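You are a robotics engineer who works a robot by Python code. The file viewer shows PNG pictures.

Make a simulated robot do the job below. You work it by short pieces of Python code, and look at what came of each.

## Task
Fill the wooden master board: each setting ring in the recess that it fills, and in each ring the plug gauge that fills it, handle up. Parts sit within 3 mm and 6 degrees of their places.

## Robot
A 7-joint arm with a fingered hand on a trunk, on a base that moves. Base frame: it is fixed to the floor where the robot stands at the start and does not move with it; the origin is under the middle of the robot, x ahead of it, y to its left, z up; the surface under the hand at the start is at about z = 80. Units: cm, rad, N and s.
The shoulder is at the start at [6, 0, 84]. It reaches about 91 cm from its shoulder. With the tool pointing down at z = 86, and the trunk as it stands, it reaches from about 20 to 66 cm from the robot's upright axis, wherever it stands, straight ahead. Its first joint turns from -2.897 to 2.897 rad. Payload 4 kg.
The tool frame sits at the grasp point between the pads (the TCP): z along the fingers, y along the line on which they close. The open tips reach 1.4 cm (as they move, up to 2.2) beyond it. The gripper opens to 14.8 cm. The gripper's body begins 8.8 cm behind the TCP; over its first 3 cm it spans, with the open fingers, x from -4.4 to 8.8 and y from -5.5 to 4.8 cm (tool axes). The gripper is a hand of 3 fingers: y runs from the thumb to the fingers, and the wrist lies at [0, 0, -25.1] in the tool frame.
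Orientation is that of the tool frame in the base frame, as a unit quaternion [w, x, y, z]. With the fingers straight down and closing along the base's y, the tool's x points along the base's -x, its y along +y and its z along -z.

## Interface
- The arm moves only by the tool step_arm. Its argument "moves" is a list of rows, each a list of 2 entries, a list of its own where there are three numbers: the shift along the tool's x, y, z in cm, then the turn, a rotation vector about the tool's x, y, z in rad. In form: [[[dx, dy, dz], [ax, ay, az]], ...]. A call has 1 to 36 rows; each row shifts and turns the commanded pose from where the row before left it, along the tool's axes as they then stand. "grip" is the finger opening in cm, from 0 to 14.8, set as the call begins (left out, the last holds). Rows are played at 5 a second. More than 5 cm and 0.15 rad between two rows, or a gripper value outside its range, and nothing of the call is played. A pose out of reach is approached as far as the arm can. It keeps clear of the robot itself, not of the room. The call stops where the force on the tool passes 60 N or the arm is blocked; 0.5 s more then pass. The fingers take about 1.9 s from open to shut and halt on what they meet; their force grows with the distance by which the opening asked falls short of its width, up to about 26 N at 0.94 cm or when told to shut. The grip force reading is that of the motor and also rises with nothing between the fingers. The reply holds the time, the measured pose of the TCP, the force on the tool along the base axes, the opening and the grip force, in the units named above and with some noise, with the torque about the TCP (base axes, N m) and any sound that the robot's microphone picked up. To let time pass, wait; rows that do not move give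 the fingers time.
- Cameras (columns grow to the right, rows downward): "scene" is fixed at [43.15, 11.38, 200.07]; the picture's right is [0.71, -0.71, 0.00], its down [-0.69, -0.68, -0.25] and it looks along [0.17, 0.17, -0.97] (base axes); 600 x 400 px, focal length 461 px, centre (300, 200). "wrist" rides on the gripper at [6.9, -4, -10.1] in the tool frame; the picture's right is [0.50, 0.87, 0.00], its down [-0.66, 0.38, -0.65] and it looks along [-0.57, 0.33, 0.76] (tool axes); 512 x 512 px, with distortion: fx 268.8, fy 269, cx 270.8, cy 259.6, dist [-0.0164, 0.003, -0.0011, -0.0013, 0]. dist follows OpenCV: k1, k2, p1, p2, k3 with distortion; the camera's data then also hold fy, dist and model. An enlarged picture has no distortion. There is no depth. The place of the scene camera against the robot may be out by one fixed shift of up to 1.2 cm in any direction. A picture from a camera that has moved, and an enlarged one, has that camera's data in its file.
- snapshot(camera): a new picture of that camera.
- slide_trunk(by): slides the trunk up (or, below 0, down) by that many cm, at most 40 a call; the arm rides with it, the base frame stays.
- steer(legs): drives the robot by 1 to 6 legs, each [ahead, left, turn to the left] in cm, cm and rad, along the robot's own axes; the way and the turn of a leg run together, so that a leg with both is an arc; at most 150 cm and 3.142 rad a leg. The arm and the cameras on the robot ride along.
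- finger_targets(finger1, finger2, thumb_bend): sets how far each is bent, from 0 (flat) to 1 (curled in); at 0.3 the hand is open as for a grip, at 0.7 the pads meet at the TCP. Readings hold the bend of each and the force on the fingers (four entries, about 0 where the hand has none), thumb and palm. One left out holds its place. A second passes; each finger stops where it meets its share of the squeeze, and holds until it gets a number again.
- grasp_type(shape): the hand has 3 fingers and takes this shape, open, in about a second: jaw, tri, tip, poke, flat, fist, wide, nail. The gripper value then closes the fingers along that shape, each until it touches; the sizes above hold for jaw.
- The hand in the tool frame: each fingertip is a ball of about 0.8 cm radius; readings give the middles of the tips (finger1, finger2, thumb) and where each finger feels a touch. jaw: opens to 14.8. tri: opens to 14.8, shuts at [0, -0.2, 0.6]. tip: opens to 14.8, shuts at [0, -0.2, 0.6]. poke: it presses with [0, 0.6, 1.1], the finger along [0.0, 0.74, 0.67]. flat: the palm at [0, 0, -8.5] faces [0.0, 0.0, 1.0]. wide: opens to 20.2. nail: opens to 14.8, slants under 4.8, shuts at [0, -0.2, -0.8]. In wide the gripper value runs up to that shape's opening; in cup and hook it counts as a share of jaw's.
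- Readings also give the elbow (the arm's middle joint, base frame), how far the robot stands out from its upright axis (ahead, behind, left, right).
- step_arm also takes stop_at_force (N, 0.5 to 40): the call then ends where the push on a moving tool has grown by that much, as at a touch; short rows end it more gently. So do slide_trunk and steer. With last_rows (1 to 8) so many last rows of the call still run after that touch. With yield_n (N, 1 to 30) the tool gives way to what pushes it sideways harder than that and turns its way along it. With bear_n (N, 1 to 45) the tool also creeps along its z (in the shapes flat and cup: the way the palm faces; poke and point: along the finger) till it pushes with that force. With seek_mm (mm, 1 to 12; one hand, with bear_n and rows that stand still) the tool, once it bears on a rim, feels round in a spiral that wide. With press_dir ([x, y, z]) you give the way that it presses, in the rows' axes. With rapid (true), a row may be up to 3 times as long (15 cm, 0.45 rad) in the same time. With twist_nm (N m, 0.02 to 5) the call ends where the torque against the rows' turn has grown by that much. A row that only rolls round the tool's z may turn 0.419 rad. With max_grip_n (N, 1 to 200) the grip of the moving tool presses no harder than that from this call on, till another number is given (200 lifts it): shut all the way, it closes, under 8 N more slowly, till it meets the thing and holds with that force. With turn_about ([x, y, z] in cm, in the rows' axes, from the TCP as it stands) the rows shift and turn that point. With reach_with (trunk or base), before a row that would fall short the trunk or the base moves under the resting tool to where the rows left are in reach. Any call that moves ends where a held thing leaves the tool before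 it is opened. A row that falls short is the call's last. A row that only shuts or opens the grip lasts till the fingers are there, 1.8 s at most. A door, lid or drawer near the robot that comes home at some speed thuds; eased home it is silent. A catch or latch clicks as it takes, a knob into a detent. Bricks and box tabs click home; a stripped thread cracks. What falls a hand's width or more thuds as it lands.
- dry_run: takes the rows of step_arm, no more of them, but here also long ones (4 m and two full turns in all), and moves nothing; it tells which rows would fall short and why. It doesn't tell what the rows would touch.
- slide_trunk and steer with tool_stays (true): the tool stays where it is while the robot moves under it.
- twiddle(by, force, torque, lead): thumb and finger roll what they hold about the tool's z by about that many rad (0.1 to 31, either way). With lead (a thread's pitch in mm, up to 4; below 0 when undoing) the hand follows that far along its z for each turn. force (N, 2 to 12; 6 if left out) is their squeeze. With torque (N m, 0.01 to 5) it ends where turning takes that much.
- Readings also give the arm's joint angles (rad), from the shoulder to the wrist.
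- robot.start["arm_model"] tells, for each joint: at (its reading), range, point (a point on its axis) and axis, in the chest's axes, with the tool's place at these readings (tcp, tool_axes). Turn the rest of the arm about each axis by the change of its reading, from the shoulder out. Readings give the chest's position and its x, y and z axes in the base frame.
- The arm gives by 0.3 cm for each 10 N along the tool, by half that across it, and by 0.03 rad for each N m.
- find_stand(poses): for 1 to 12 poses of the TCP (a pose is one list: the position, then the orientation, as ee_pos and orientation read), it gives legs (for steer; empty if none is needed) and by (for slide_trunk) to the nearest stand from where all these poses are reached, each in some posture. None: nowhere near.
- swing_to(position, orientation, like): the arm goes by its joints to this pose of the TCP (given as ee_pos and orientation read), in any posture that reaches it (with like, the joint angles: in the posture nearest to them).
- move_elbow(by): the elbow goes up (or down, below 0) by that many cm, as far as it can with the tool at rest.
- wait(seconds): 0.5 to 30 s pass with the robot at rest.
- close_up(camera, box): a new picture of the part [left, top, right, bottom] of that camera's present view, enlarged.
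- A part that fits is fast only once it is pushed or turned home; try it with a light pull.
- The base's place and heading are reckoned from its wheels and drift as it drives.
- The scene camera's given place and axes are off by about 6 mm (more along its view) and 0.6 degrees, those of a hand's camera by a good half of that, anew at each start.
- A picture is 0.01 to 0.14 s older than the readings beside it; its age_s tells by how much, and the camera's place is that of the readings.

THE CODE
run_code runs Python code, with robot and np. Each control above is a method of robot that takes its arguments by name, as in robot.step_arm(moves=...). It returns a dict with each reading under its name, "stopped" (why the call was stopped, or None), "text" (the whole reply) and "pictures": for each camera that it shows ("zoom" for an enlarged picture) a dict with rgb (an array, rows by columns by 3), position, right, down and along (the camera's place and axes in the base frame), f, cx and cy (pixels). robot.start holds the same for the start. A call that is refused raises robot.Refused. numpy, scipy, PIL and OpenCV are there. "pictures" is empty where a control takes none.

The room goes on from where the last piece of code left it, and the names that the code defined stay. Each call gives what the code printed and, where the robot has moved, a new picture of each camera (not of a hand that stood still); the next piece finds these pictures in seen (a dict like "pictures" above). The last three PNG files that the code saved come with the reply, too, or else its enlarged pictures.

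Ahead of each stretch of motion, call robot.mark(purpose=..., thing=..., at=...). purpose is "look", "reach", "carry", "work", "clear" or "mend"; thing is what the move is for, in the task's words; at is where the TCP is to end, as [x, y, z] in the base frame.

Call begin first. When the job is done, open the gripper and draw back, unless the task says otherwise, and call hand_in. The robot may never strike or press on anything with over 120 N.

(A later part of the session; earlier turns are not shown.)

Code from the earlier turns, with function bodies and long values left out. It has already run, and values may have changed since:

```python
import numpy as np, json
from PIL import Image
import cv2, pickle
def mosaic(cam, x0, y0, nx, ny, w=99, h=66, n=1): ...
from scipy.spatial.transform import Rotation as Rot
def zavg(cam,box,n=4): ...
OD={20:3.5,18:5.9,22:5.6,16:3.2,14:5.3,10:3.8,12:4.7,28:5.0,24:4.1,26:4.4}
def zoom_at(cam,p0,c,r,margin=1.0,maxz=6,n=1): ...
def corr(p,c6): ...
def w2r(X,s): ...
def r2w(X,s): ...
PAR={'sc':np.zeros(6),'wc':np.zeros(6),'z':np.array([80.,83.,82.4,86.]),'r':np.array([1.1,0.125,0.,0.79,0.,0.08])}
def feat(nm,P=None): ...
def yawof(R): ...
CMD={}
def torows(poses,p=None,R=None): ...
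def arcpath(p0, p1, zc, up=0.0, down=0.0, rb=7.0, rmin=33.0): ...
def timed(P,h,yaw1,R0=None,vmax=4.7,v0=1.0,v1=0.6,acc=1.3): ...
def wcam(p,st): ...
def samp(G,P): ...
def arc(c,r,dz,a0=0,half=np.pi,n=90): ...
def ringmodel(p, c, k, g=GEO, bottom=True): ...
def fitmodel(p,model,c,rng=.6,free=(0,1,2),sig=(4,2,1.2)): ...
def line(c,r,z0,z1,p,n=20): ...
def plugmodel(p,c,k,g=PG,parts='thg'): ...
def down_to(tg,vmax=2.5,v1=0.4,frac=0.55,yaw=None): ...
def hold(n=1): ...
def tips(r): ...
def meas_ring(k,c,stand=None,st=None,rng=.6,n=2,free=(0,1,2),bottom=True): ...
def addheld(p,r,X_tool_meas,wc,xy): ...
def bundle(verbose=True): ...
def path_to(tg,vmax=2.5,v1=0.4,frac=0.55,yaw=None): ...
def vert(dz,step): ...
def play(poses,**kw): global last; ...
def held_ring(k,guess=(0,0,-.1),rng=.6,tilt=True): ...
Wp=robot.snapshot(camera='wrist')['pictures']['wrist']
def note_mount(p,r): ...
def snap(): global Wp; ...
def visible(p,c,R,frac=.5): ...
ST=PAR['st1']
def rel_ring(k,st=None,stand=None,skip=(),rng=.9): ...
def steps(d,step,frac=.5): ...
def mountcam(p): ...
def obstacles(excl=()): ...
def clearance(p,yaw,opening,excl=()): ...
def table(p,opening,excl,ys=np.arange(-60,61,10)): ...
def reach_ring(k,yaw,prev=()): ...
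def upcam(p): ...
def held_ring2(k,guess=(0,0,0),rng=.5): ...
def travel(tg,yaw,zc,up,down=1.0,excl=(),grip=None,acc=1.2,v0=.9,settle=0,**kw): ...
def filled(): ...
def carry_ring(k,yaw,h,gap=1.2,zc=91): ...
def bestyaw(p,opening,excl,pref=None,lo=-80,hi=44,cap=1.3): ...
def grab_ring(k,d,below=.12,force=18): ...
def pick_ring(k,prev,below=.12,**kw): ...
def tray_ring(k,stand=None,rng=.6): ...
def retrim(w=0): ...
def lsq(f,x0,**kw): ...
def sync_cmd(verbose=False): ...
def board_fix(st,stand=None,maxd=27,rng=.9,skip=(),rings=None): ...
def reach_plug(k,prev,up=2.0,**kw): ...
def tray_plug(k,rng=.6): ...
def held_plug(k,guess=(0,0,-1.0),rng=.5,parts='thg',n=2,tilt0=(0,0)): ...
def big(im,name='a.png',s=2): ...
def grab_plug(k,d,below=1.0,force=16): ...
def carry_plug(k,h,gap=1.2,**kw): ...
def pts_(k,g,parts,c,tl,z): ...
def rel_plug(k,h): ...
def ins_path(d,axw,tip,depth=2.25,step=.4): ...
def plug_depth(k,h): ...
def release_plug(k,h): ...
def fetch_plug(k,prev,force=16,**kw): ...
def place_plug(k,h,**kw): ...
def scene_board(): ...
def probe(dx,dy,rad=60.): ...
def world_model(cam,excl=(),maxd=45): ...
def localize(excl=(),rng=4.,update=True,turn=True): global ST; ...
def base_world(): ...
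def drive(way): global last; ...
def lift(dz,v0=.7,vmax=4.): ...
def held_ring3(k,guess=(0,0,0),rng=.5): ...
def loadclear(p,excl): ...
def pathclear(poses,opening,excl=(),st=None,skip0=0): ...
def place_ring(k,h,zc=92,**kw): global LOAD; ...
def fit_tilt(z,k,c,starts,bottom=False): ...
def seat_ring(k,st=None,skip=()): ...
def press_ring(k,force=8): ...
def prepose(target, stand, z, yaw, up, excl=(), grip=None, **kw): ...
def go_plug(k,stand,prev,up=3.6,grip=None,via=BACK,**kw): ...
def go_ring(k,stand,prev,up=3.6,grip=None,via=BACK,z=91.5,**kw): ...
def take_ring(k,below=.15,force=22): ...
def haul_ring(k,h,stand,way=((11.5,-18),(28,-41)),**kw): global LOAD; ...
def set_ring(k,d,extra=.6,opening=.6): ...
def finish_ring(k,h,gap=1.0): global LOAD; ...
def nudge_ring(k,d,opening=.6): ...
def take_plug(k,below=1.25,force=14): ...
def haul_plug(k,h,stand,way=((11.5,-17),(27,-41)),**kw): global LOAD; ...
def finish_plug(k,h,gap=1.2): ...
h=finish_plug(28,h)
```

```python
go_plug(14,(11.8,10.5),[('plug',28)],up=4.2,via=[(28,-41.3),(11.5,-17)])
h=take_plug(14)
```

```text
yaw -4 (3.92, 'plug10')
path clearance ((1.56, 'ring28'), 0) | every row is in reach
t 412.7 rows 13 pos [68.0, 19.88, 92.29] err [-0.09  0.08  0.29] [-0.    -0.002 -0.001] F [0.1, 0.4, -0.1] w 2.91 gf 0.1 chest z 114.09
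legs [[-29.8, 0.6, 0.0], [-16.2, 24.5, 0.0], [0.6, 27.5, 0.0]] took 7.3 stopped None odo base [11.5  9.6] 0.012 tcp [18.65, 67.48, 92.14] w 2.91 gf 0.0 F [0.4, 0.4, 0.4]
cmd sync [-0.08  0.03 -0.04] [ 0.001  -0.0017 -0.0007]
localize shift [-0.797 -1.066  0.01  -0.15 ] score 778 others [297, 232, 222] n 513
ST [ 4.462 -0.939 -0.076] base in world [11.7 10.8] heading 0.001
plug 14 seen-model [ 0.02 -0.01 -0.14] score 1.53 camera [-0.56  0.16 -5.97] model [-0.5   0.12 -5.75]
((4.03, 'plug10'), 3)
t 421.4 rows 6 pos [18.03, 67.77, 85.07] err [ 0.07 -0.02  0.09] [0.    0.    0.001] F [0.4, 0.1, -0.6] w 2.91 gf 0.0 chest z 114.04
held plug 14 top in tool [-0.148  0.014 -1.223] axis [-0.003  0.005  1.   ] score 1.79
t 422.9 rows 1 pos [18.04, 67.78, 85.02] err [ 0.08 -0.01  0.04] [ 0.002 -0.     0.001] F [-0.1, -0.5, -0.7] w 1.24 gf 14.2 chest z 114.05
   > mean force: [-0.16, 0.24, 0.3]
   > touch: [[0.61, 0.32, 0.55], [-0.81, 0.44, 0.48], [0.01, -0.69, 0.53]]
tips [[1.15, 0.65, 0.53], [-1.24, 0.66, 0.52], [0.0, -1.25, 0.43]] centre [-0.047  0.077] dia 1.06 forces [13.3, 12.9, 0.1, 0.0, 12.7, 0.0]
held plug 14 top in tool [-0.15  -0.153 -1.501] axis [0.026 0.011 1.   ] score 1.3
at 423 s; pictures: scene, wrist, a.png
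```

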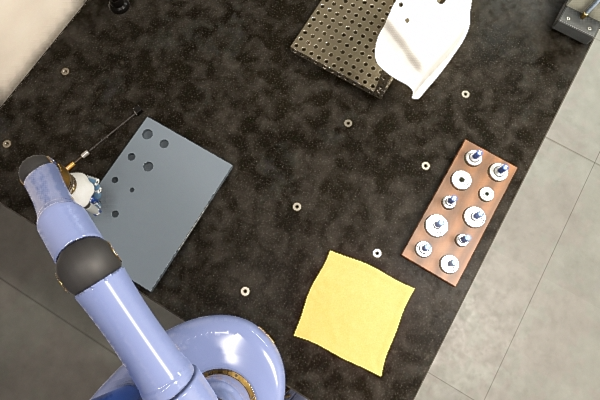

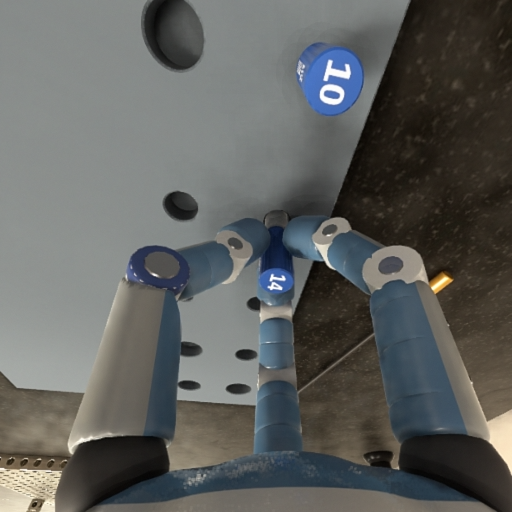

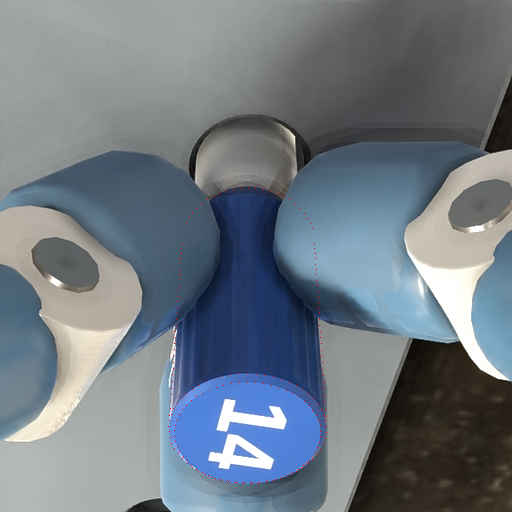

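```python
h=haul_plug(14,h,(56,-40.3))
h=finish_plug(14,h)
```

```text
yaw 0 (1.72, 'plug26')
path clearance ((4.26, 'plug10'), 0) | every row is in reach
t 426.5 rows 16 pos [47.55, 56.61, 94.49] err [ 0.2  -0.01 -0.01] [ 0.     0.    -0.006] F [-0.5, 0.3, -1.2] w 1.24 gf 13.5 chest z 114.05
   > touch: [[0.63, 0.37, 0.47], [-0.97, 0.47, 0.61], [-0.07, -0.62, 0.46]]
tips [[1.05, 0.53, 0.54], [-1.32, 0.67, 0.64], [-0.01, -1.07, 0.52]] centre [-0.16  0.18] dia 0.92 forces [13.6, 15.7, 0.0, 0.0, 9.0, 0.0]
held plug 14 top in tool [-0.258  0.087 -1.231] axis [ 0.006 -0.027  1.   ] score 1.55
legs [[-0.2, -27.7, 0.0]] took 2.4 stopped None odo base [ 11.5 -17.5] -0.005 tcp [49.28, 28.84, 94.7] w 1.24 gf 13.6 F [0.4, 0.5, -0.2]
   > touch: [[0.61, 0.36, 0.46], [-0.93, 0.51, 0.63], [0.03, -0.52, 0.47]]
cmd sync [ 0.09 -0.06 -0.13] [-0.0023 -0.0011 -0.0008]
tips [[0.97, 0.57, 0.54], [-1.38, 0.77, 0.6], [-0.01, -1.07, 0.52]] centre [-0.246  0.184] dia 0.95 forces [14.1, 16.3, 0.0, 0.1, 7.2, 0.1]
held plug 14 top in tool [-0.34   0.162 -1.215] axis [ 0.019 -0.039  0.999] score 1.49
legs [[15.6, -23.4, 0.0]] took 2.7 stopped None odo base [ 27.  -40.6] -0.007 tcp [66.53, 6.95, 94.61] w 1.32 gf 14.3 F [-0.3, 0.3, -0.5]
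   > touch: [[0.68, 0.4, 0.51], [-0.89, 0.47, 0.49], [0.07, -0.48, 0.52]]
cmd sync [ 0.03 -0.05 -0.06] [-0.0023 -0.0011 -0.0004]
tips [[1.15, 0.54, 0.5], [-1.38, 0.84, 0.58], [-0.04, -1.03, 0.41]] centre [-0.161  0.298] dia 1.07 forces [14.7, 16.4, 0.1, 0.0, 4.9, 0.0]
held plug 14 top in tool [-0.238  0.168 -1.222] axis [-0.004 -0.036  0.999] score 1.35
legs [[29.0, 0.4, 0.0]] took 3.4 stopped None odo base [ 55.9 -40. ] -0.002 tcp [95.66, 9.54, 94.53] w 1.23 gf 14.0 F [0.0, 0.2, 0.0]
   > touch: [[0.56, 0.38, 0.47], [-0.79, 0.59, 0.52], [0.01, -0.63, 0.5]]
cmd sync [0.04 0.08 0.02] [-0.0023 -0.0011 -0.0006]
tips [[1.15, 0.54, 0.5], [-1.22, 0.79, 0.53], [0.03, -1.12, 0.46]] centre [-0.088  0.167] dia 0.98 forces [14.7, 16.8, 0.1, 0.1, 5.5, 0.0]
held plug 14 top in tool [-0.205  0.102 -1.23 ] axis [-0.012 -0.013  1.   ] score 1.21
localize shift [-0.919  1.234  0.    -0.071] score 1150 others [460, 332, 315] n 969
ST [ 5.386 -2.167 -0.076] base in world [ 56.8 -41.2] heading -0.002
held plug 14 top in tool [-0.22   0.115 -1.21 ] axis [-0.01  -0.014  1.   ] score 1.22
((4.19, 'plug26'), 4)
t 436.7 rows 6 pos [93.97, 10.1, 89.29] err [-0.15 -0.08  0.06] [0.002 0.002 0.001] F [0.4, -0.9, -0.7] w 1.24 gf 14.4 chest z 114.01
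   > touch: [[0.6, 0.38, 0.61], [-0.81, 0.66, 0.51], [-0.02, -0.6, 0.46]]
held plug 14 top in tool [-0.218  0.094 -1.221] axis [-0.012 -0.013  1.   ] score 1.35
ring seen-model [0.18 0.04 0.04] score 1.4 need (tip to ring top) [ 0.108  0.095 -1.19 ] plug axis [ 0.013 -0.011 -1.   ]
t 439.0 rows 9 pos [94.05, 10.25, 85.89] err [-0.12  0.01  0.1 ] [0.002 0.    0.001] F [1.2, -1.1, 3.5] w 1.23 gf 13.7 chest z 114.02
   > touch: [[0.59, 0.42, 0.55], [-0.79, 0.43, 0.49], [0.0, -0.61, 0.53]]
depth 2.25
t 440.4 rows 1 pos [94.0, 10.21, 85.85] err [-0.17 -0.03  0.06] [0.002 0.002 0.001] F [-0.3, 0.8, 0.3] w 2.82 gf 0.0 chest z 114.01
   > mean force: [0.47, -0.38, 1.19]
held plug 14 top in tool [-0.369 -0.093 -1.376] axis [-0.011  0.006  1.   ] score 1.76
plug top minus ring top [ 0.022 -0.007  4.006] axis [ 0.008  0.004 -1.   ] ring score 1.1 ring seen-model [-0.02  0.   -0.01]
at 440 s; pictures: scene, wrist, b.png, a.png
```

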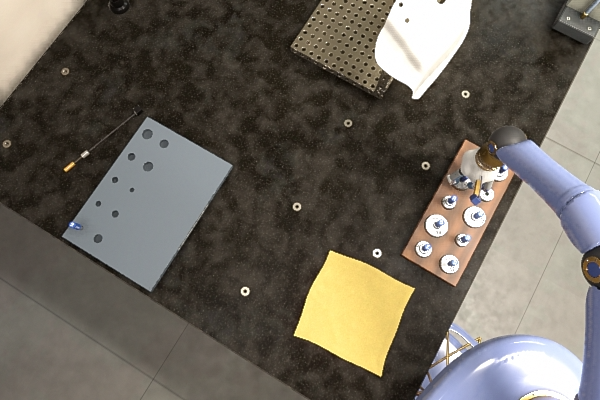

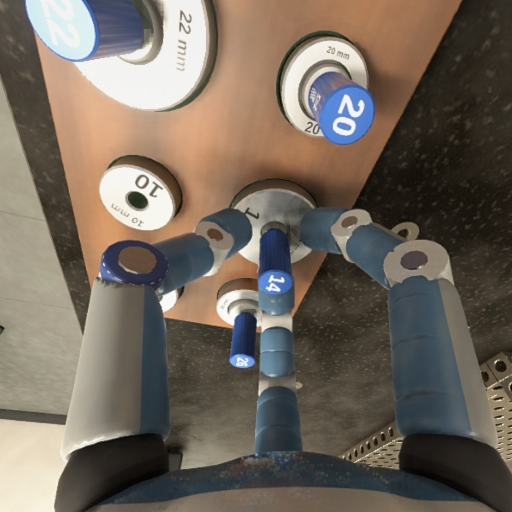

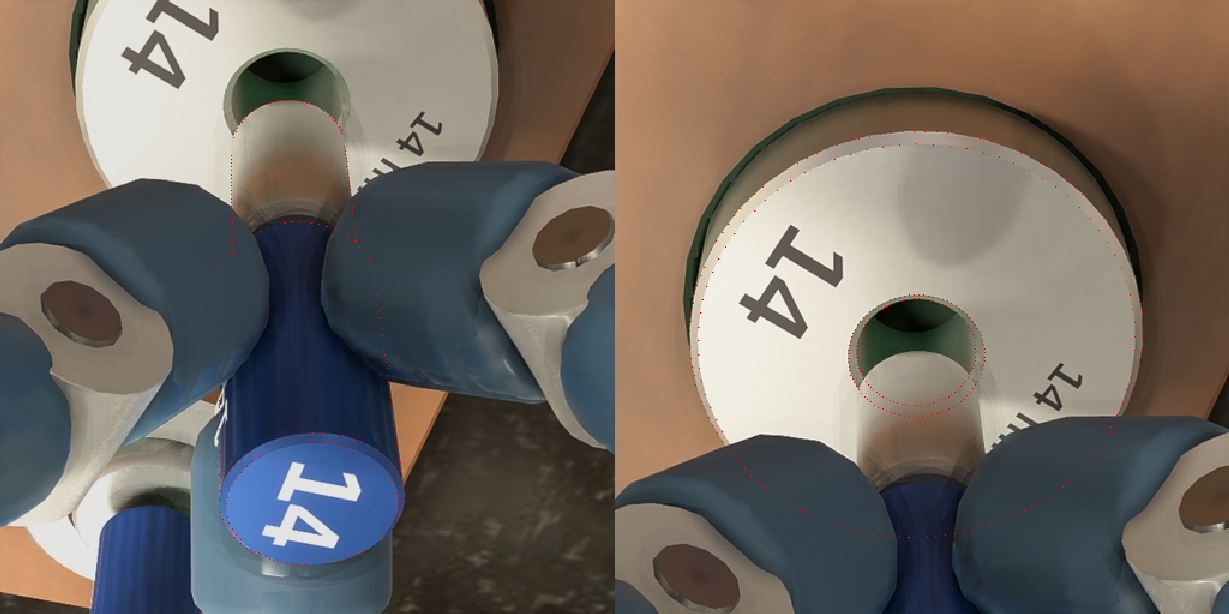

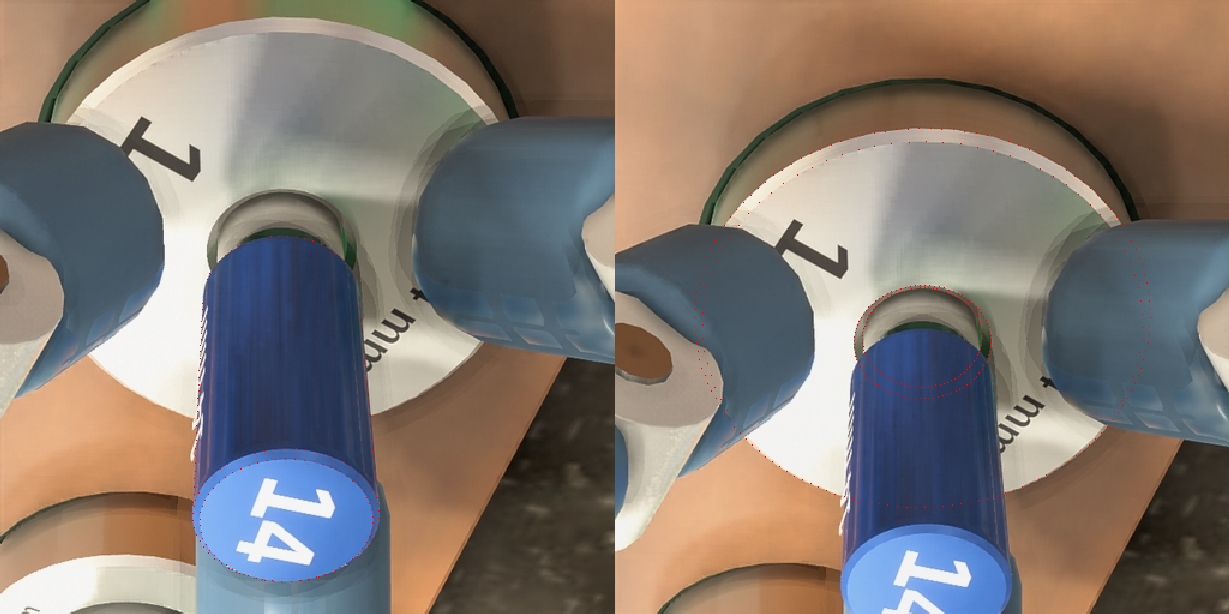

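```python
go_plug(10,(11.5,8.5),[('plug',14)],up=4.2,via=[(28,-41.3),(11.5,-17)])
h=take_plug(10,force=11)
```

```text
yaw 4 (82.17, 'ring24')
path clearance ((1.61, 'ring14'), 0) | every row is in reach
t 443.5 rows 13 pos [58.64, 20.01, 91.96] err [-0.13 -0.19 -0.04] [-0.004 -0.    -0.003] F [0.3, -0.1, 0.1] w 2.83 gf 0.2 chest z 114.01
legs [[-28.8, -0.2, 0.0], [-16.5, 24.3, 0.0], [-0.0, 25.5, 0.0]] took 7.0 stopped None odo base [11.6  8.2] -0.003 tcp [9.48, 65.6, 92.06] w 2.83 gf 0.0 F [0.0, 0.0, 0.1]
cmd sync [-0.06 -0.01  0.01] [0.0016 0.0001 0.0008]
localize shift [-0.138 -0.93   0.011 -0.089] score 745 others [384, 239, 203] n 485
ST [ 5.101 -1.757 -0.087] base in world [11.1  9.2] heading -0.014
plug 10 seen-model [ 0.01 -0.07  0.03] score 1.56 camera [ 0.37 -0.4  -5.78] model [ 0.29 -0.23 -5.72]
((82.27, 'ring24'), 3)
t 452.2 rows 6 pos [9.38, 65.38, 84.95] err [-0.33 -0.04 -0.11] [-0.006 -0.    -0.001] F [-0.2, 0.8, 0.0] w 2.83 gf 0.0 chest z 114.08
held plug 10 top in tool [-0.383 -0.239 -1.242] axis [-0.006  0.01   1.   ] score 1.71
t 453.3 rows 1 pos [9.43, 65.38, 84.94] err [-0.28 -0.04 -0.12] [-0.006 -0.    -0.001] F [-1.0, 0.4, 0.0] w 1.02 gf 11.5 chest z 114.08
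   > mean force: [0.2, 0.07, 0.32]
   > touch: [[0.7, 0.46, 0.44], [-0.77, 0.53, 0.57], [0.04, -0.64, 0.73]]
tips [[1.25, 0.82, 0.56], [-1.26, 0.75, 0.53], [0.0, -1.24, 0.58]] centre [0.012 0.162] dia 1.2 forces [3.7, 4.4, 0.1, 0.1, 4.5, 0.0]
held plug 10 top in tool [-0.034  0.263 -1.221] axis [-0.061 -0.07   0.996] score 1.54
at 453 s; pictures: scene, wrist, a.png
```

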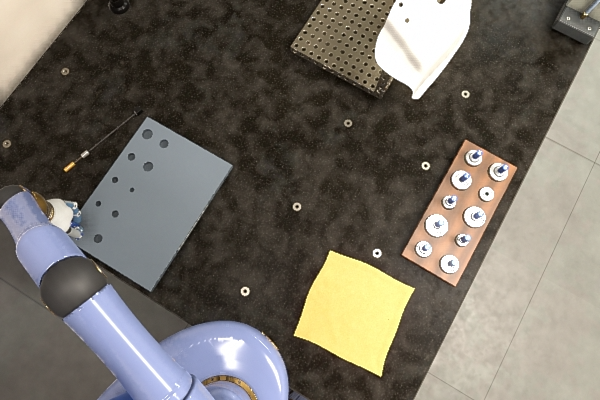

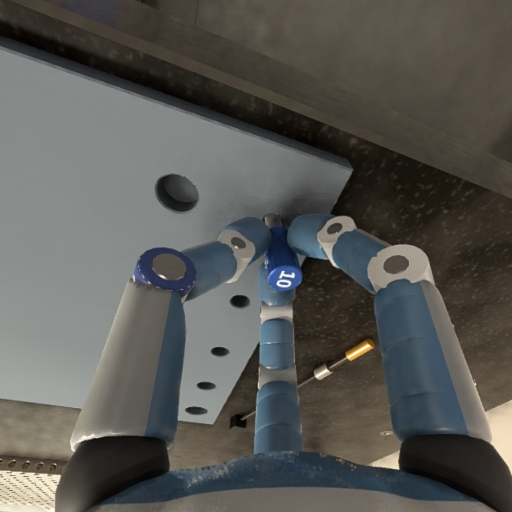

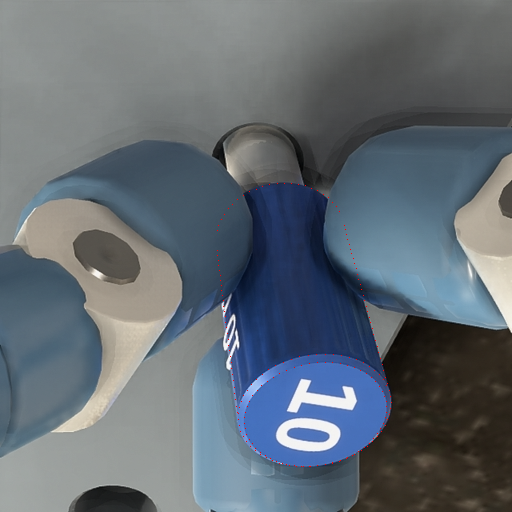

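```python
sh=CMD['R']@np.array([-.2,-.36,0]);p=CMD['p']+sh
r=play([(CMD['p']+sh*.5,CMD['R'].copy()),(p,CMD['R'].copy()),(p,CMD['R'].copy())],max_grip_n=13);tips(r)
snap();h,ax,s=held_plug(10,h,parts='thg');Image.fromarray(held_plug.im).save('a.png')
```

```text
t 454.0 rows 3 pos [9.72, 65.16, 85.14] err [-0.24  0.07  0.08] [-0.004 -0.     0.001] F [-1.4, 0.9, 0.2] w 1.11 gf 12.8 chest z 114.08
   > touch: [[0.63, 0.53, 0.44], [-0.69, 0.52, 0.5], [-0.01, -0.54, 0.56]]
tips [[1.18, 0.64, 0.49], [-1.22, 0.67, 0.46], [0.02, -1.13, 0.58]] centre [-0.026  0.165] dia 0.99 forces [12.1, 11.8, 0.1, 0.0, 10.7, 0.0]
held plug 10 top in tool [-0.108  0.121 -1.388] axis [-0.014 -0.013  1.   ] score 1.45
at 454 s; pictures: scene, wrist, a.png
```

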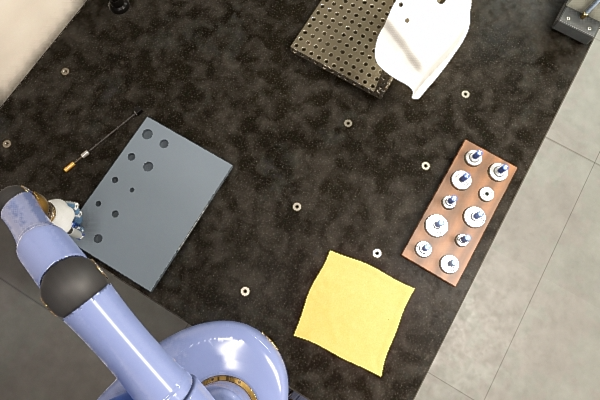

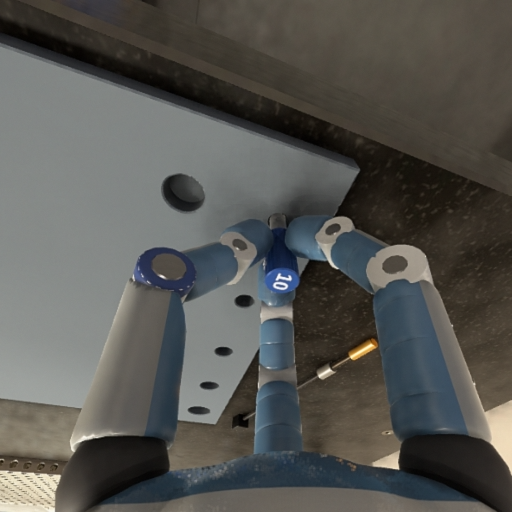

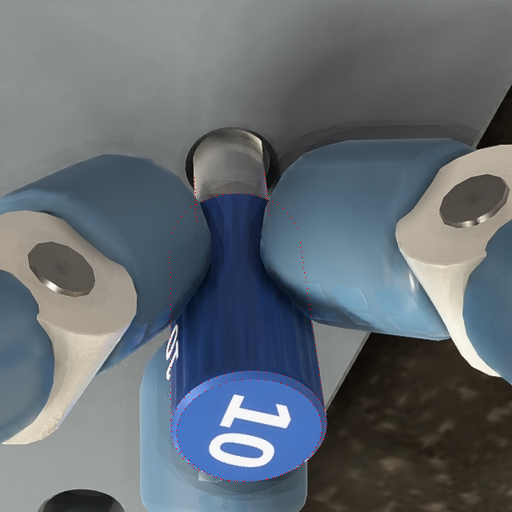

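```python
h=haul_plug(10,h,(50.5,-41))
```

```text
yaw 8 (2.09, 'plug28')
path clearance ((44.99, 'plug24'), 18) | every row is in reach
t 458.2 rows 19 pos [53.57, 49.51, 94.54] err [-0.12 -0.26  0.04] [ 0.002  0.    -0.002] F [-0.2, 0.1, -0.3] w 1.04 gf 13.1 chest z 114.08
   > touch: [[0.72, 0.52, 0.5], [-0.77, 0.43, 0.56], [-0.02, -0.49, 0.64]]
tips [[1.18, 0.64, 0.49], [-1.22, 0.67, 0.46], [0.02, -1.13, 0.58]] centre [-0.026  0.165] dia 0.99 forces [11.7, 11.9, 0.0, 0.1, 10.3, 0.0]
held plug 10 top in tool [-0.068  0.207 -1.376] axis [-0.037 -0.051  0.998] score 1.62
legs [[0.8, -26.2, 0.0]] took 2.2 stopped None odo base [ 11.7 -18.2] -0.005 tcp [56.18, 22.87, 94.47] w 1.05 gf 12.8 F [0.3, 0.4, -0.1]
   > touch: [[0.69, 0.55, 0.44], [-0.87, 0.61, 0.47], [-0.06, -0.56, 0.58]]
cmd sync [ 0.03  0.18 -0.02] [-0.0023  0.0007  0.001 ]
tips [[1.18, 0.64, 0.49], [-1.16, 0.77, 0.52], [0.02, -1.13, 0.58]] centre [-0.02   0.161] dia 0.98 forces [12.3, 12.4, 0.1, 0.0, 10.0, 0.0]
held plug 10 top in tool [-0.068  0.227 -1.361] axis [-0.04  -0.051  0.998] score 1.38
legs [[15.4, -22.7, 0.0]] took 2.1 stopped None odo base [ 26.7 -39.5] -0.002 tcp [73.13, 2.52, 94.57] w 1.05 gf 13.2 F [0.4, 0.4, -0.4]
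   > touch: [[0.72, 0.44, 0.47], [-0.78, 0.59, 0.49], [-0.09, -0.54, 0.65]]
cmd sync [ 0.05  0.16 -0.12] [-0.0023  0.0007  0.0011]
tips [[1.18, 0.64, 0.49], [-1.16, 0.77, 0.52], [0.02, -1.13, 0.58]] centre [-0.02   0.161] dia 0.98 forces [12.4, 12.5, 0.1, 0.0, 10.0, 0.0]
held plug 10 top in tool [-0.066  0.228 -1.364] axis [-0.041 -0.051  0.998] score 1.38
legs [[23.8, -1.5, 0.0]] took 2.6 stopped None odo base [ 49.7 -41.2] 0.002 tcp [96.11, 3.33, 94.49] w 1.03 gf 13.4 F [0.7, 0.1, 0.4]
   > touch: [[0.7, 0.61, 0.46], [-0.82, 0.61, 0.5], [0.02, -0.48, 0.57]]
cmd sync [-0.03 -0.02 -0.03] [ 0.0019 -0.0008  0.0013]
tips [[1.22, 0.81, 0.5], [-1.16, 0.77, 0.52], [0.12, -0.93, 0.62]] centre [0.038 0.34 ] dia 0.94 forces [12.9, 12.9, 0.0, 0.0, 9.5, 0.0]
held plug 10 top in tool [-0.096  0.244 -1.368] axis [-0.03  -0.043  0.999] score 1.36
localize shift [-0.711  1.307  0.005 -0.032] score 1269 others [439, 417, 409] n 1064
ST [ 5.955 -2.899 -0.092] base in world [ 50.2 -42.2] heading -0.003
at 465 s; pictures: scene, wrist, a.png
```

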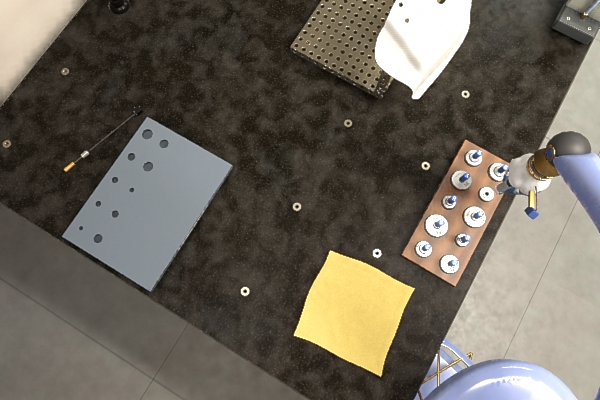

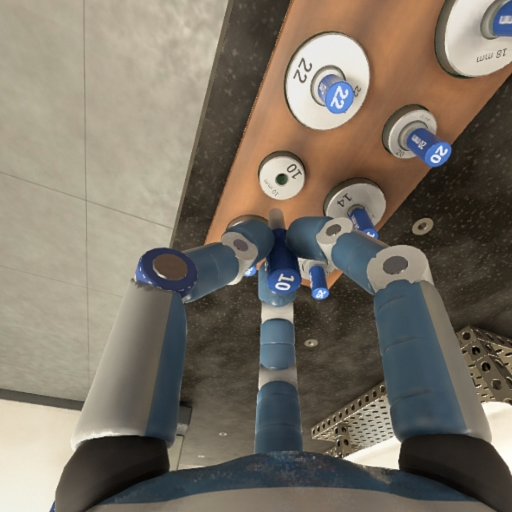

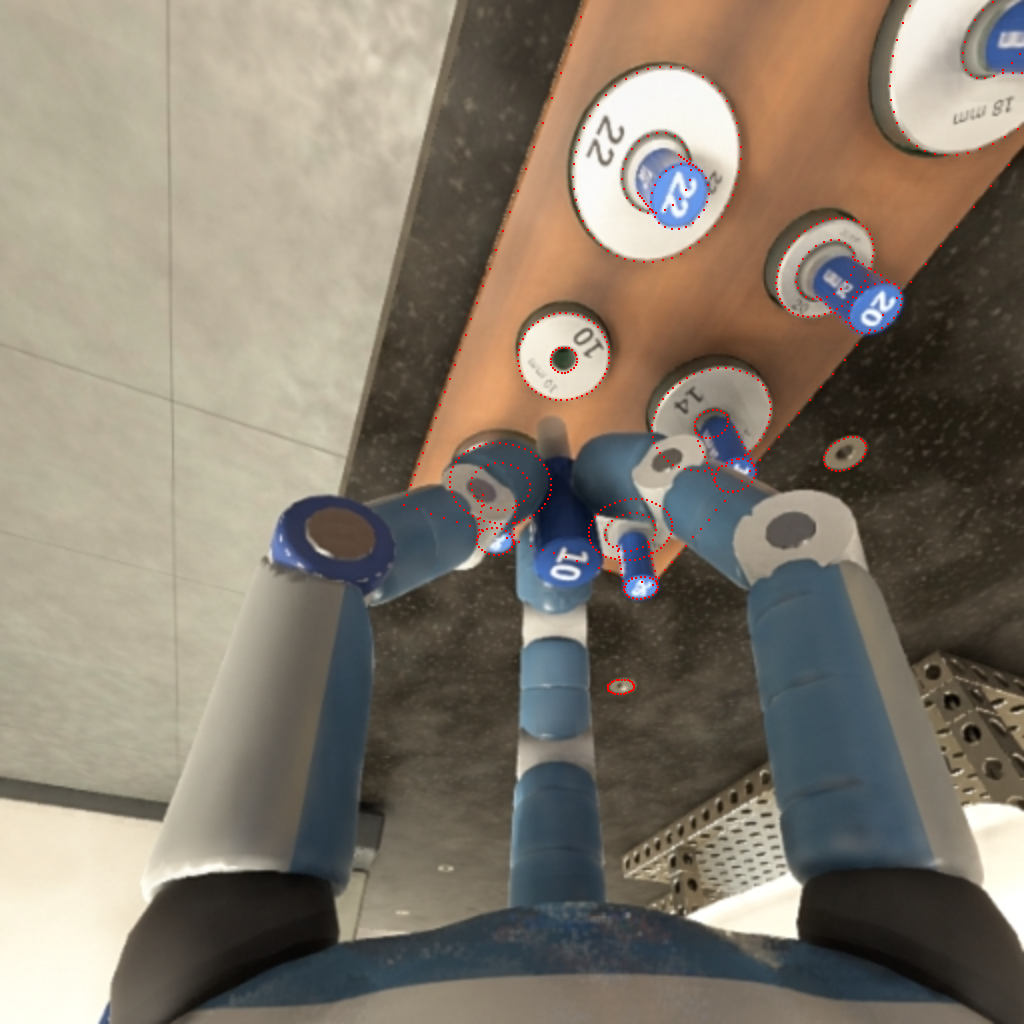

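```python
k=10;c=w2r(feat('rec%d'%k)[0],ST);snap();h,ax,s=held_plug(k,h,parts='thb');R0=CMD['R'].copy();w=np.cross(R0@ax,[0,0,-1.]);R1=Rot.from_rotvec(w).as_matrix()@R0;o=R1@(h+ax*6)
ps=path_to(np.array([c[0]-o[0],c[1]-o[1],c[2]+1.09+1.2-o[2]]),vmax=2.2,v1=.2,frac=.6);n=len(ps)
ps=[(P,Rot.from_rotvec(w*min((i+1)/(n-1),1)).as_matrix()@R0) for i,(P,Q) in enumerate(ps)];ps+=[ps[-1]]
print(pathclear(ps,1.3,[('plug',k),('ring',k)]),robot.dry_run(moves=torows(ps))['text'].split('\n')[0]);r=play(ps);assert not r['stopped']
d,axw,h,tip=rel_plug(k,h);big(np.hstack(rel_plug.ims),'b.png',s=1.2)
d[:2]+=np.clip(.4*(np.array(r['ee_pos'])-CMD['p'])[:2],-.08,.08)
assert np.hypot(*d[:2])<.6 and -2<d[2]<-.6 and np.hypot(*axw[:2])<.09
z_0=CMD['p'][2];r=play(ins_path(d,axw,tip),stop_at_force=4);dep=z_0-CMD['p'][2]+d[2];print('depth',round(dep,2))
e,h=plug_depth(k,h);big(np.hstack(plug_depth.ims),s=1.2)
```

```text
held plug 10 top in tool [-0.101  0.248 -1.361] axis [-0.03  -0.043  0.999] score 1.36
((4.09, 'plug22'), 4) every row is in reach
t 466.3 rows 6 pos [96.23, 4.19, 89.07] err [-0.15 -0.04 -0.  ] [-0.002  0.001  0.001] F [0.0, 0.0, -0.8] w 1.03 gf 12.8 chest z 113.98
   > touch: [[0.65, 0.61, 0.42], [-0.81, 0.58, 0.57], [-0.08, -0.49, 0.56]]
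held plug 10 top in tool [-0.109  0.248 -1.35 ] axis [-0.028 -0.04   0.999] score 1.33
ring seen-model [-0.1  -0.02 -0.19] score 1.44 need (tip to ring top) [ 0.114 -0.002 -1.321] plug axis [-0.006  0.    -1.   ]
t 468.9 rows 9 pos [96.37, 4.18, 85.78] err [-0.06 -0.04  0.  ] [-0.002  0.001  0.001] F [0.9, -0.2, 0.7] w 1.03 gf 13.5 chest z 113.98
   > touch: [[0.75, 0.56, 0.61], [-0.7, 0.56, 0.51], [0.03, -0.54, 0.58]]
   > stopped in row 9: the force on the tool changed by as much as was asked; the commanded pose now lies on the row's line, as far along as the tool got
depth 1.97
held plug 10 top in tool [-0.091  0.243 -1.359] axis [-0.039 -0.032  0.999] score 1.29
plug top minus ring top [0.03  0.056 3.872] axis [ 0.005  0.012 -1.   ] ring score 0.72 ring seen-model [-0.16  0.04  0.17]
at 469 s; pictures: scene, wrist, b.png, a.png
```

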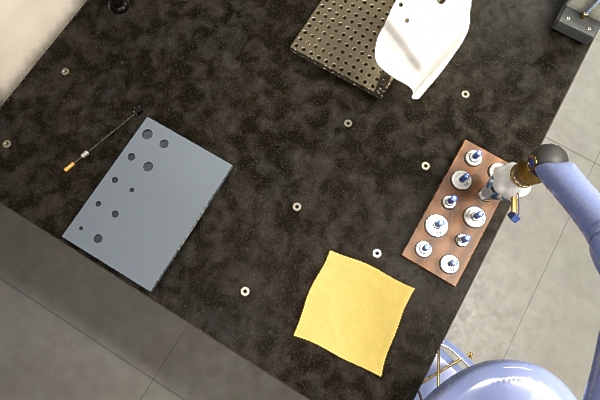

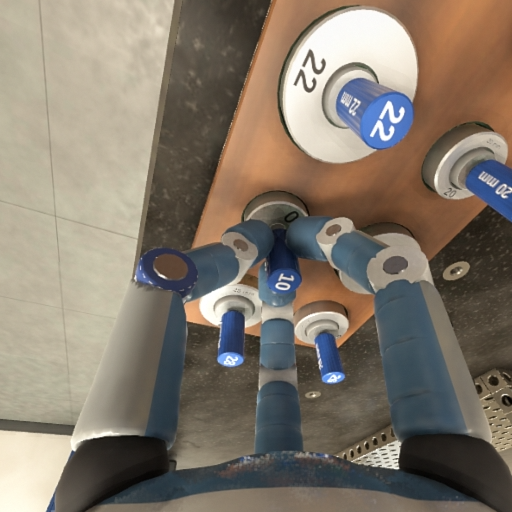

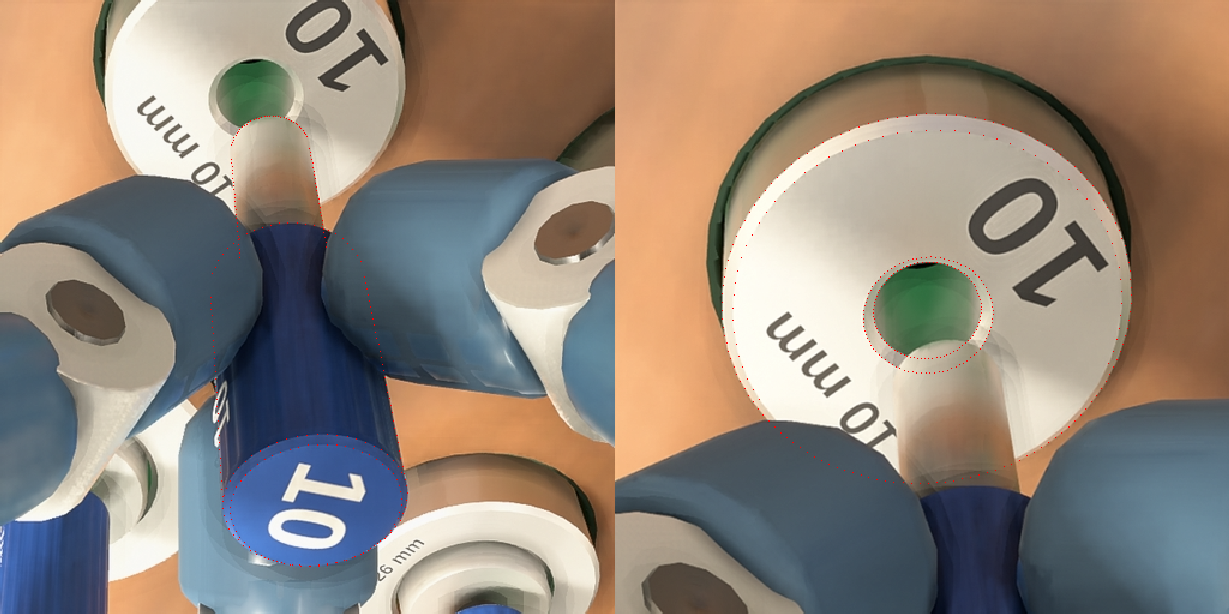

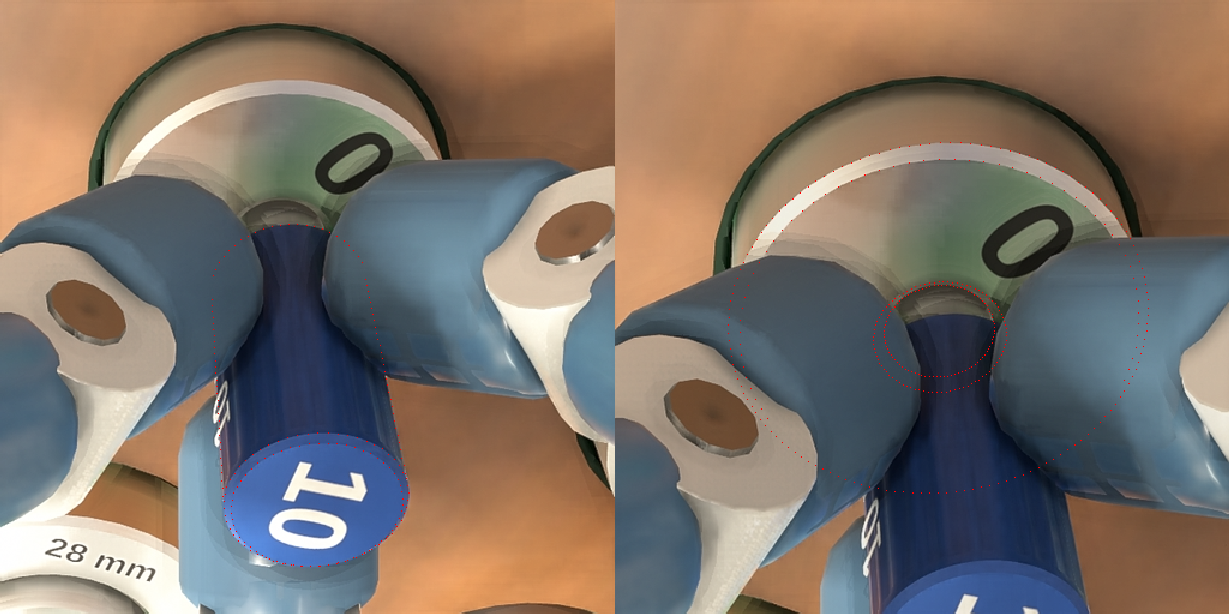

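```python
release_plug(10,h)
tg=w2r(np.array([74.,-11.,103.]),ST)
robot.mark(purpose='clear',thing='plug gauge 10',at=[float(v) for v in tg])
sync_cmd();P,hh=arcpath(CMD['p'],tg,103.,up=6.,down=0.,rb=10.);ps=timed(P,hh,yawof(CMD['R']),acc=1.2,v0=.9,v1=.6)
i=next(i for i,(p,q) in enumerate(ps) if p[2]>92.5)+1
print(pathclear(ps[:i],2.9,[('plug',10)]),min(clearance(r2w(p,ST),yawof(q),14.8)[0] for p,q in ps[i-1:]),robot.dry_run(moves=torows(ps))['text'].split('\n')[0])
r=play(ps[:i]);r=play(ps[i:],grip=14.8)
```

```text
t 470.0 rows 1 pos [96.34, 4.17, 85.76] err [-0.09 -0.05 -0.02] [-0.002  0.001  0.001] F [-0.6, 0.3, -0.3] w 2.93 gf 0.1 chest z 113.98
   > mean force: [0.41, -0.12, 0.49]
held plug 10 top in tool [-0.111  0.206 -1.382] axis [-0.058 -0.022  0.998] score 1.28
plug top minus ring top [-0.009 -0.013  3.965] axis [ 0.022  0.025 -0.999] ring score 1.0 ring seen-model [-0.13  0.07  0.08]
cmd sync [-0.12 -0.05 -0.06] [ 0.0003 -0.0001  0.0001]
((1.62, 'ring10'), 0) 5.44 every row is in reach
t 472.0 rows 3 pos [96.35, 4.28, 93.63] err [ 0.18  0.18 -0.11] [0.001 0.006 0.001] F [0.3, -0.1, -0.4] w 2.95 gf 0.1 chest z 113.98
t 474.3 rows 9 pos [71.66, -7.19, 103.01] err [0.16 0.01 0.01] [0.006 0.003 0.001] F [-0.2, -0.1, -0.5] w 14.74 gf 0.1 chest z 113.98
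at 474 s; pictures: scene, wrist, a.png
```

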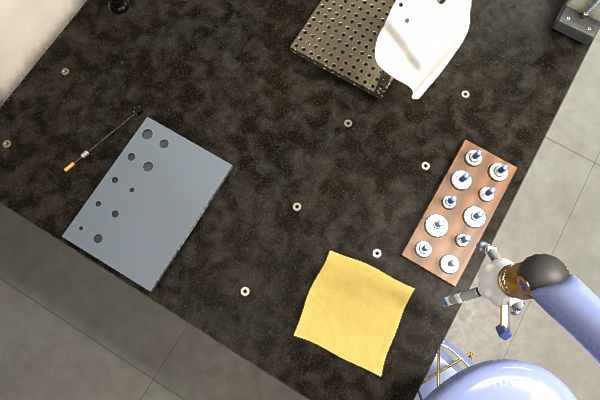

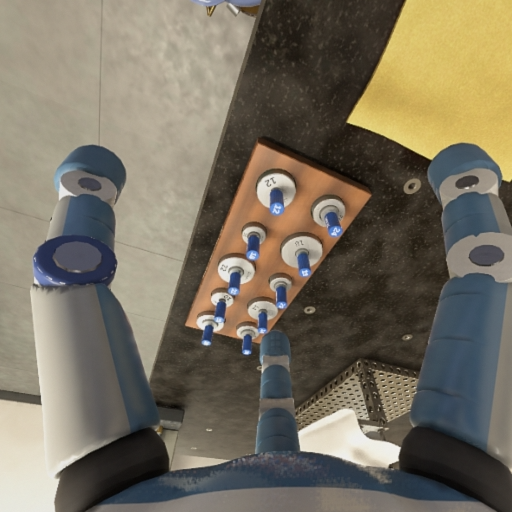

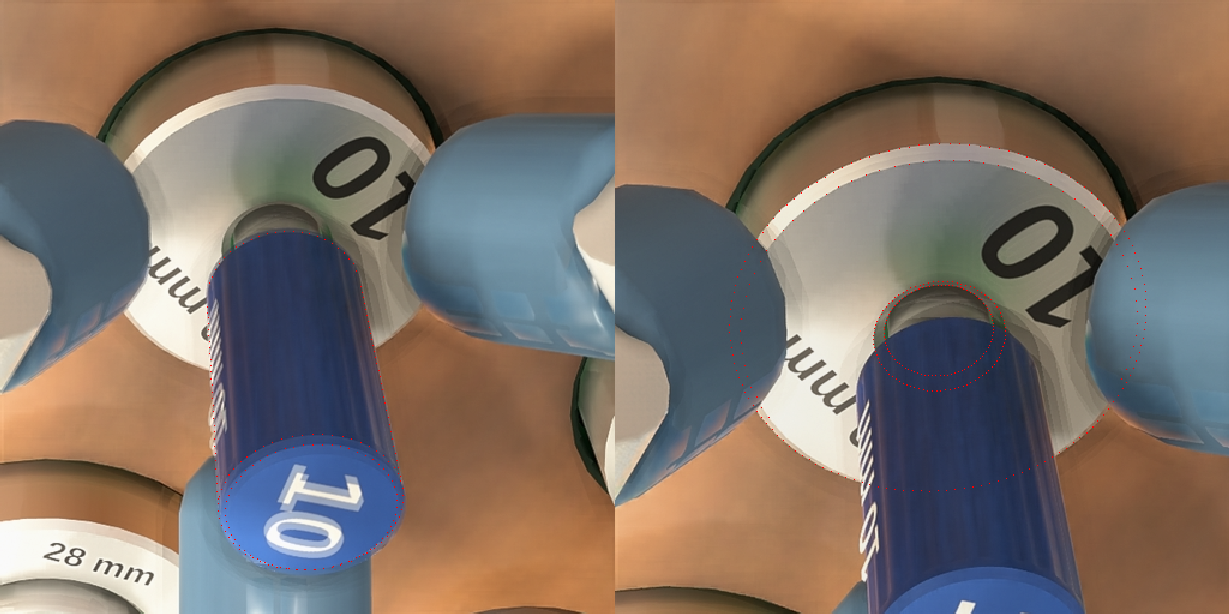

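```python
S=robot.snapshot(camera='scene')['pictures']['scene'];sc=corr(S,PAR['sc'])
localize(rng=1.5);pw=wcam(Wp,ST)
for k in sorted(OD):
    rc=feat('rec%d'%k)[0];z=corr(zoom_at('scene',sc,rc+[0,0,2],3,n=3),PAR['sc'])
    c1,s=fitmodel(z,lambda c:arc(c,OD[k]/2,-.1),rc+[0,0,1.09],rng=.15,free=(0,1),sig=(1.5,1.))
    c2,s2=fitmodel(z,lambda c:plugmodel(z,c,k,parts='th'),rc+[0,0,5.09],rng=.3,free=(0,1),sig=(1.5,1.))
    zw=wcam(zoom_at('wrist',pw,rc+[0,0,2.5],3,margin=.5,n=2),ST)
    c3,s3=fitmodel(zw,lambda c:ringmodel(zw,c,k,bottom=False),rc+[0,0,1.09],rng=.2,free=(0,1),sig=(2,1.2))
    c4,s4=fitmodel(zw,lambda c:plugmodel(zw,c,k,parts='th'),rc+[0,0,5.09],rng=.3,free=(0,1),sig=(2,1.2))
    print(k,'scene: ring',(c1-rc)[:2].round(2),'plug top',(c2-rc)[:2].round(2),'| wrist: ring',(c3-rc)[:2].round(2),'plug top',(c4-rc)[:2].round(2),'scores',np.round([s,s2,s3,s4],1))
F=mosaic('scene',412,130,1,2,w=115.5,h=77);Image.fromarray(cv2.resize(F['rgb'],None,fx=1.5,fy=1.5,interpolation=cv2.INTER_CUBIC)).save('a.png')
z=zavg('wrist',[160,130,390,360],2);big(z['rgb'],'b.png')
Image.fromarray(np.hstack([robot.start['pictures']['scene']['rgb'],S['rgb']])).save('c.png')
```

```text
localize shift [ 0.13  -0.051  0.002 -0.133] score 2257 others [717, 699] n 1273
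ST [ 5.889 -2.834 -0.093] base in world [ 50.  -42.1] heading -0.004
10 scene: ring [-0.1  0. ] plug top [-0.07 -0.02] | wrist: ring [-0.18 -0.06] plug top [-0.19 -0.05] scores [2.2 2.1 1.7 1.9]
12 scene: ring [-0.06  0.08] plug top [-0.01  0.  ] | wrist: ring [ 0.01 -0.03] plug top [ 0.   -0.05] scores [2.  1.4 1.5 1.8]
14 scene: ring [-0.08  0.01] plug top [-0.03 -0.02] | wrist: ring [-0.18 -0.09] plug top [-0.18 -0.11] scores [2.3 1.9 1.5 1.9]
16 scene: ring [-0.09  0.03] plug top [-0.06  0.02] | wrist: ring [-0.07 -0.07] plug top [-0.06 -0.06] scores [2.  2.  1.5 2. ]
18 scene: ring [-0.1   0.04] plug top [-0.01  0.04] | wrist: ring [-0.08 -0.09] plug top [-0.06 -0.07] scores [2.4 1.7 1.6 1.8]
20 scene: ring [-0.05  0.1 ] plug top [-0.   0.1] | wrist: ring [-0.08 -0.01] plug top [-0.09 -0.  ] scores [2.1 2.  1.4 1.9]
22 scene: ring [-0.11 -0.02] plug top [-0.06 -0.04] | wrist: ring [-0.14 -0.1 ] plug top [-0.12 -0.1 ] scores [2.4 2.  1.7 2.1]
24 scene: ring [-0.1  0.1] plug top [-0.08  0.09] | wrist: ring [-0.05 -0.03] plug top [-0.07  0.  ] scores [2.3 1.6 1.5 1.8]
26 scene: ring [ 0.   -0.05] plug top [ 0.03 -0.04] | wrist: ring [-0.14 -0.13] plug top [-0.16 -0.12] scores [2.1 1.9 1.4 2.1]
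28 scene: ring [-0.09 -0.07] plug top [-0.07 -0.14] | wrist: ring [-0.23 -0.12] plug top [-0.24 -0.18] scores [2.1 1.9 1.2 2.1]
0 0 2393.0 -581.8 363.6
0 1 2393.0 -581.8 -36.4
at 474 s; pictures: a.png, b.png, c.png
```

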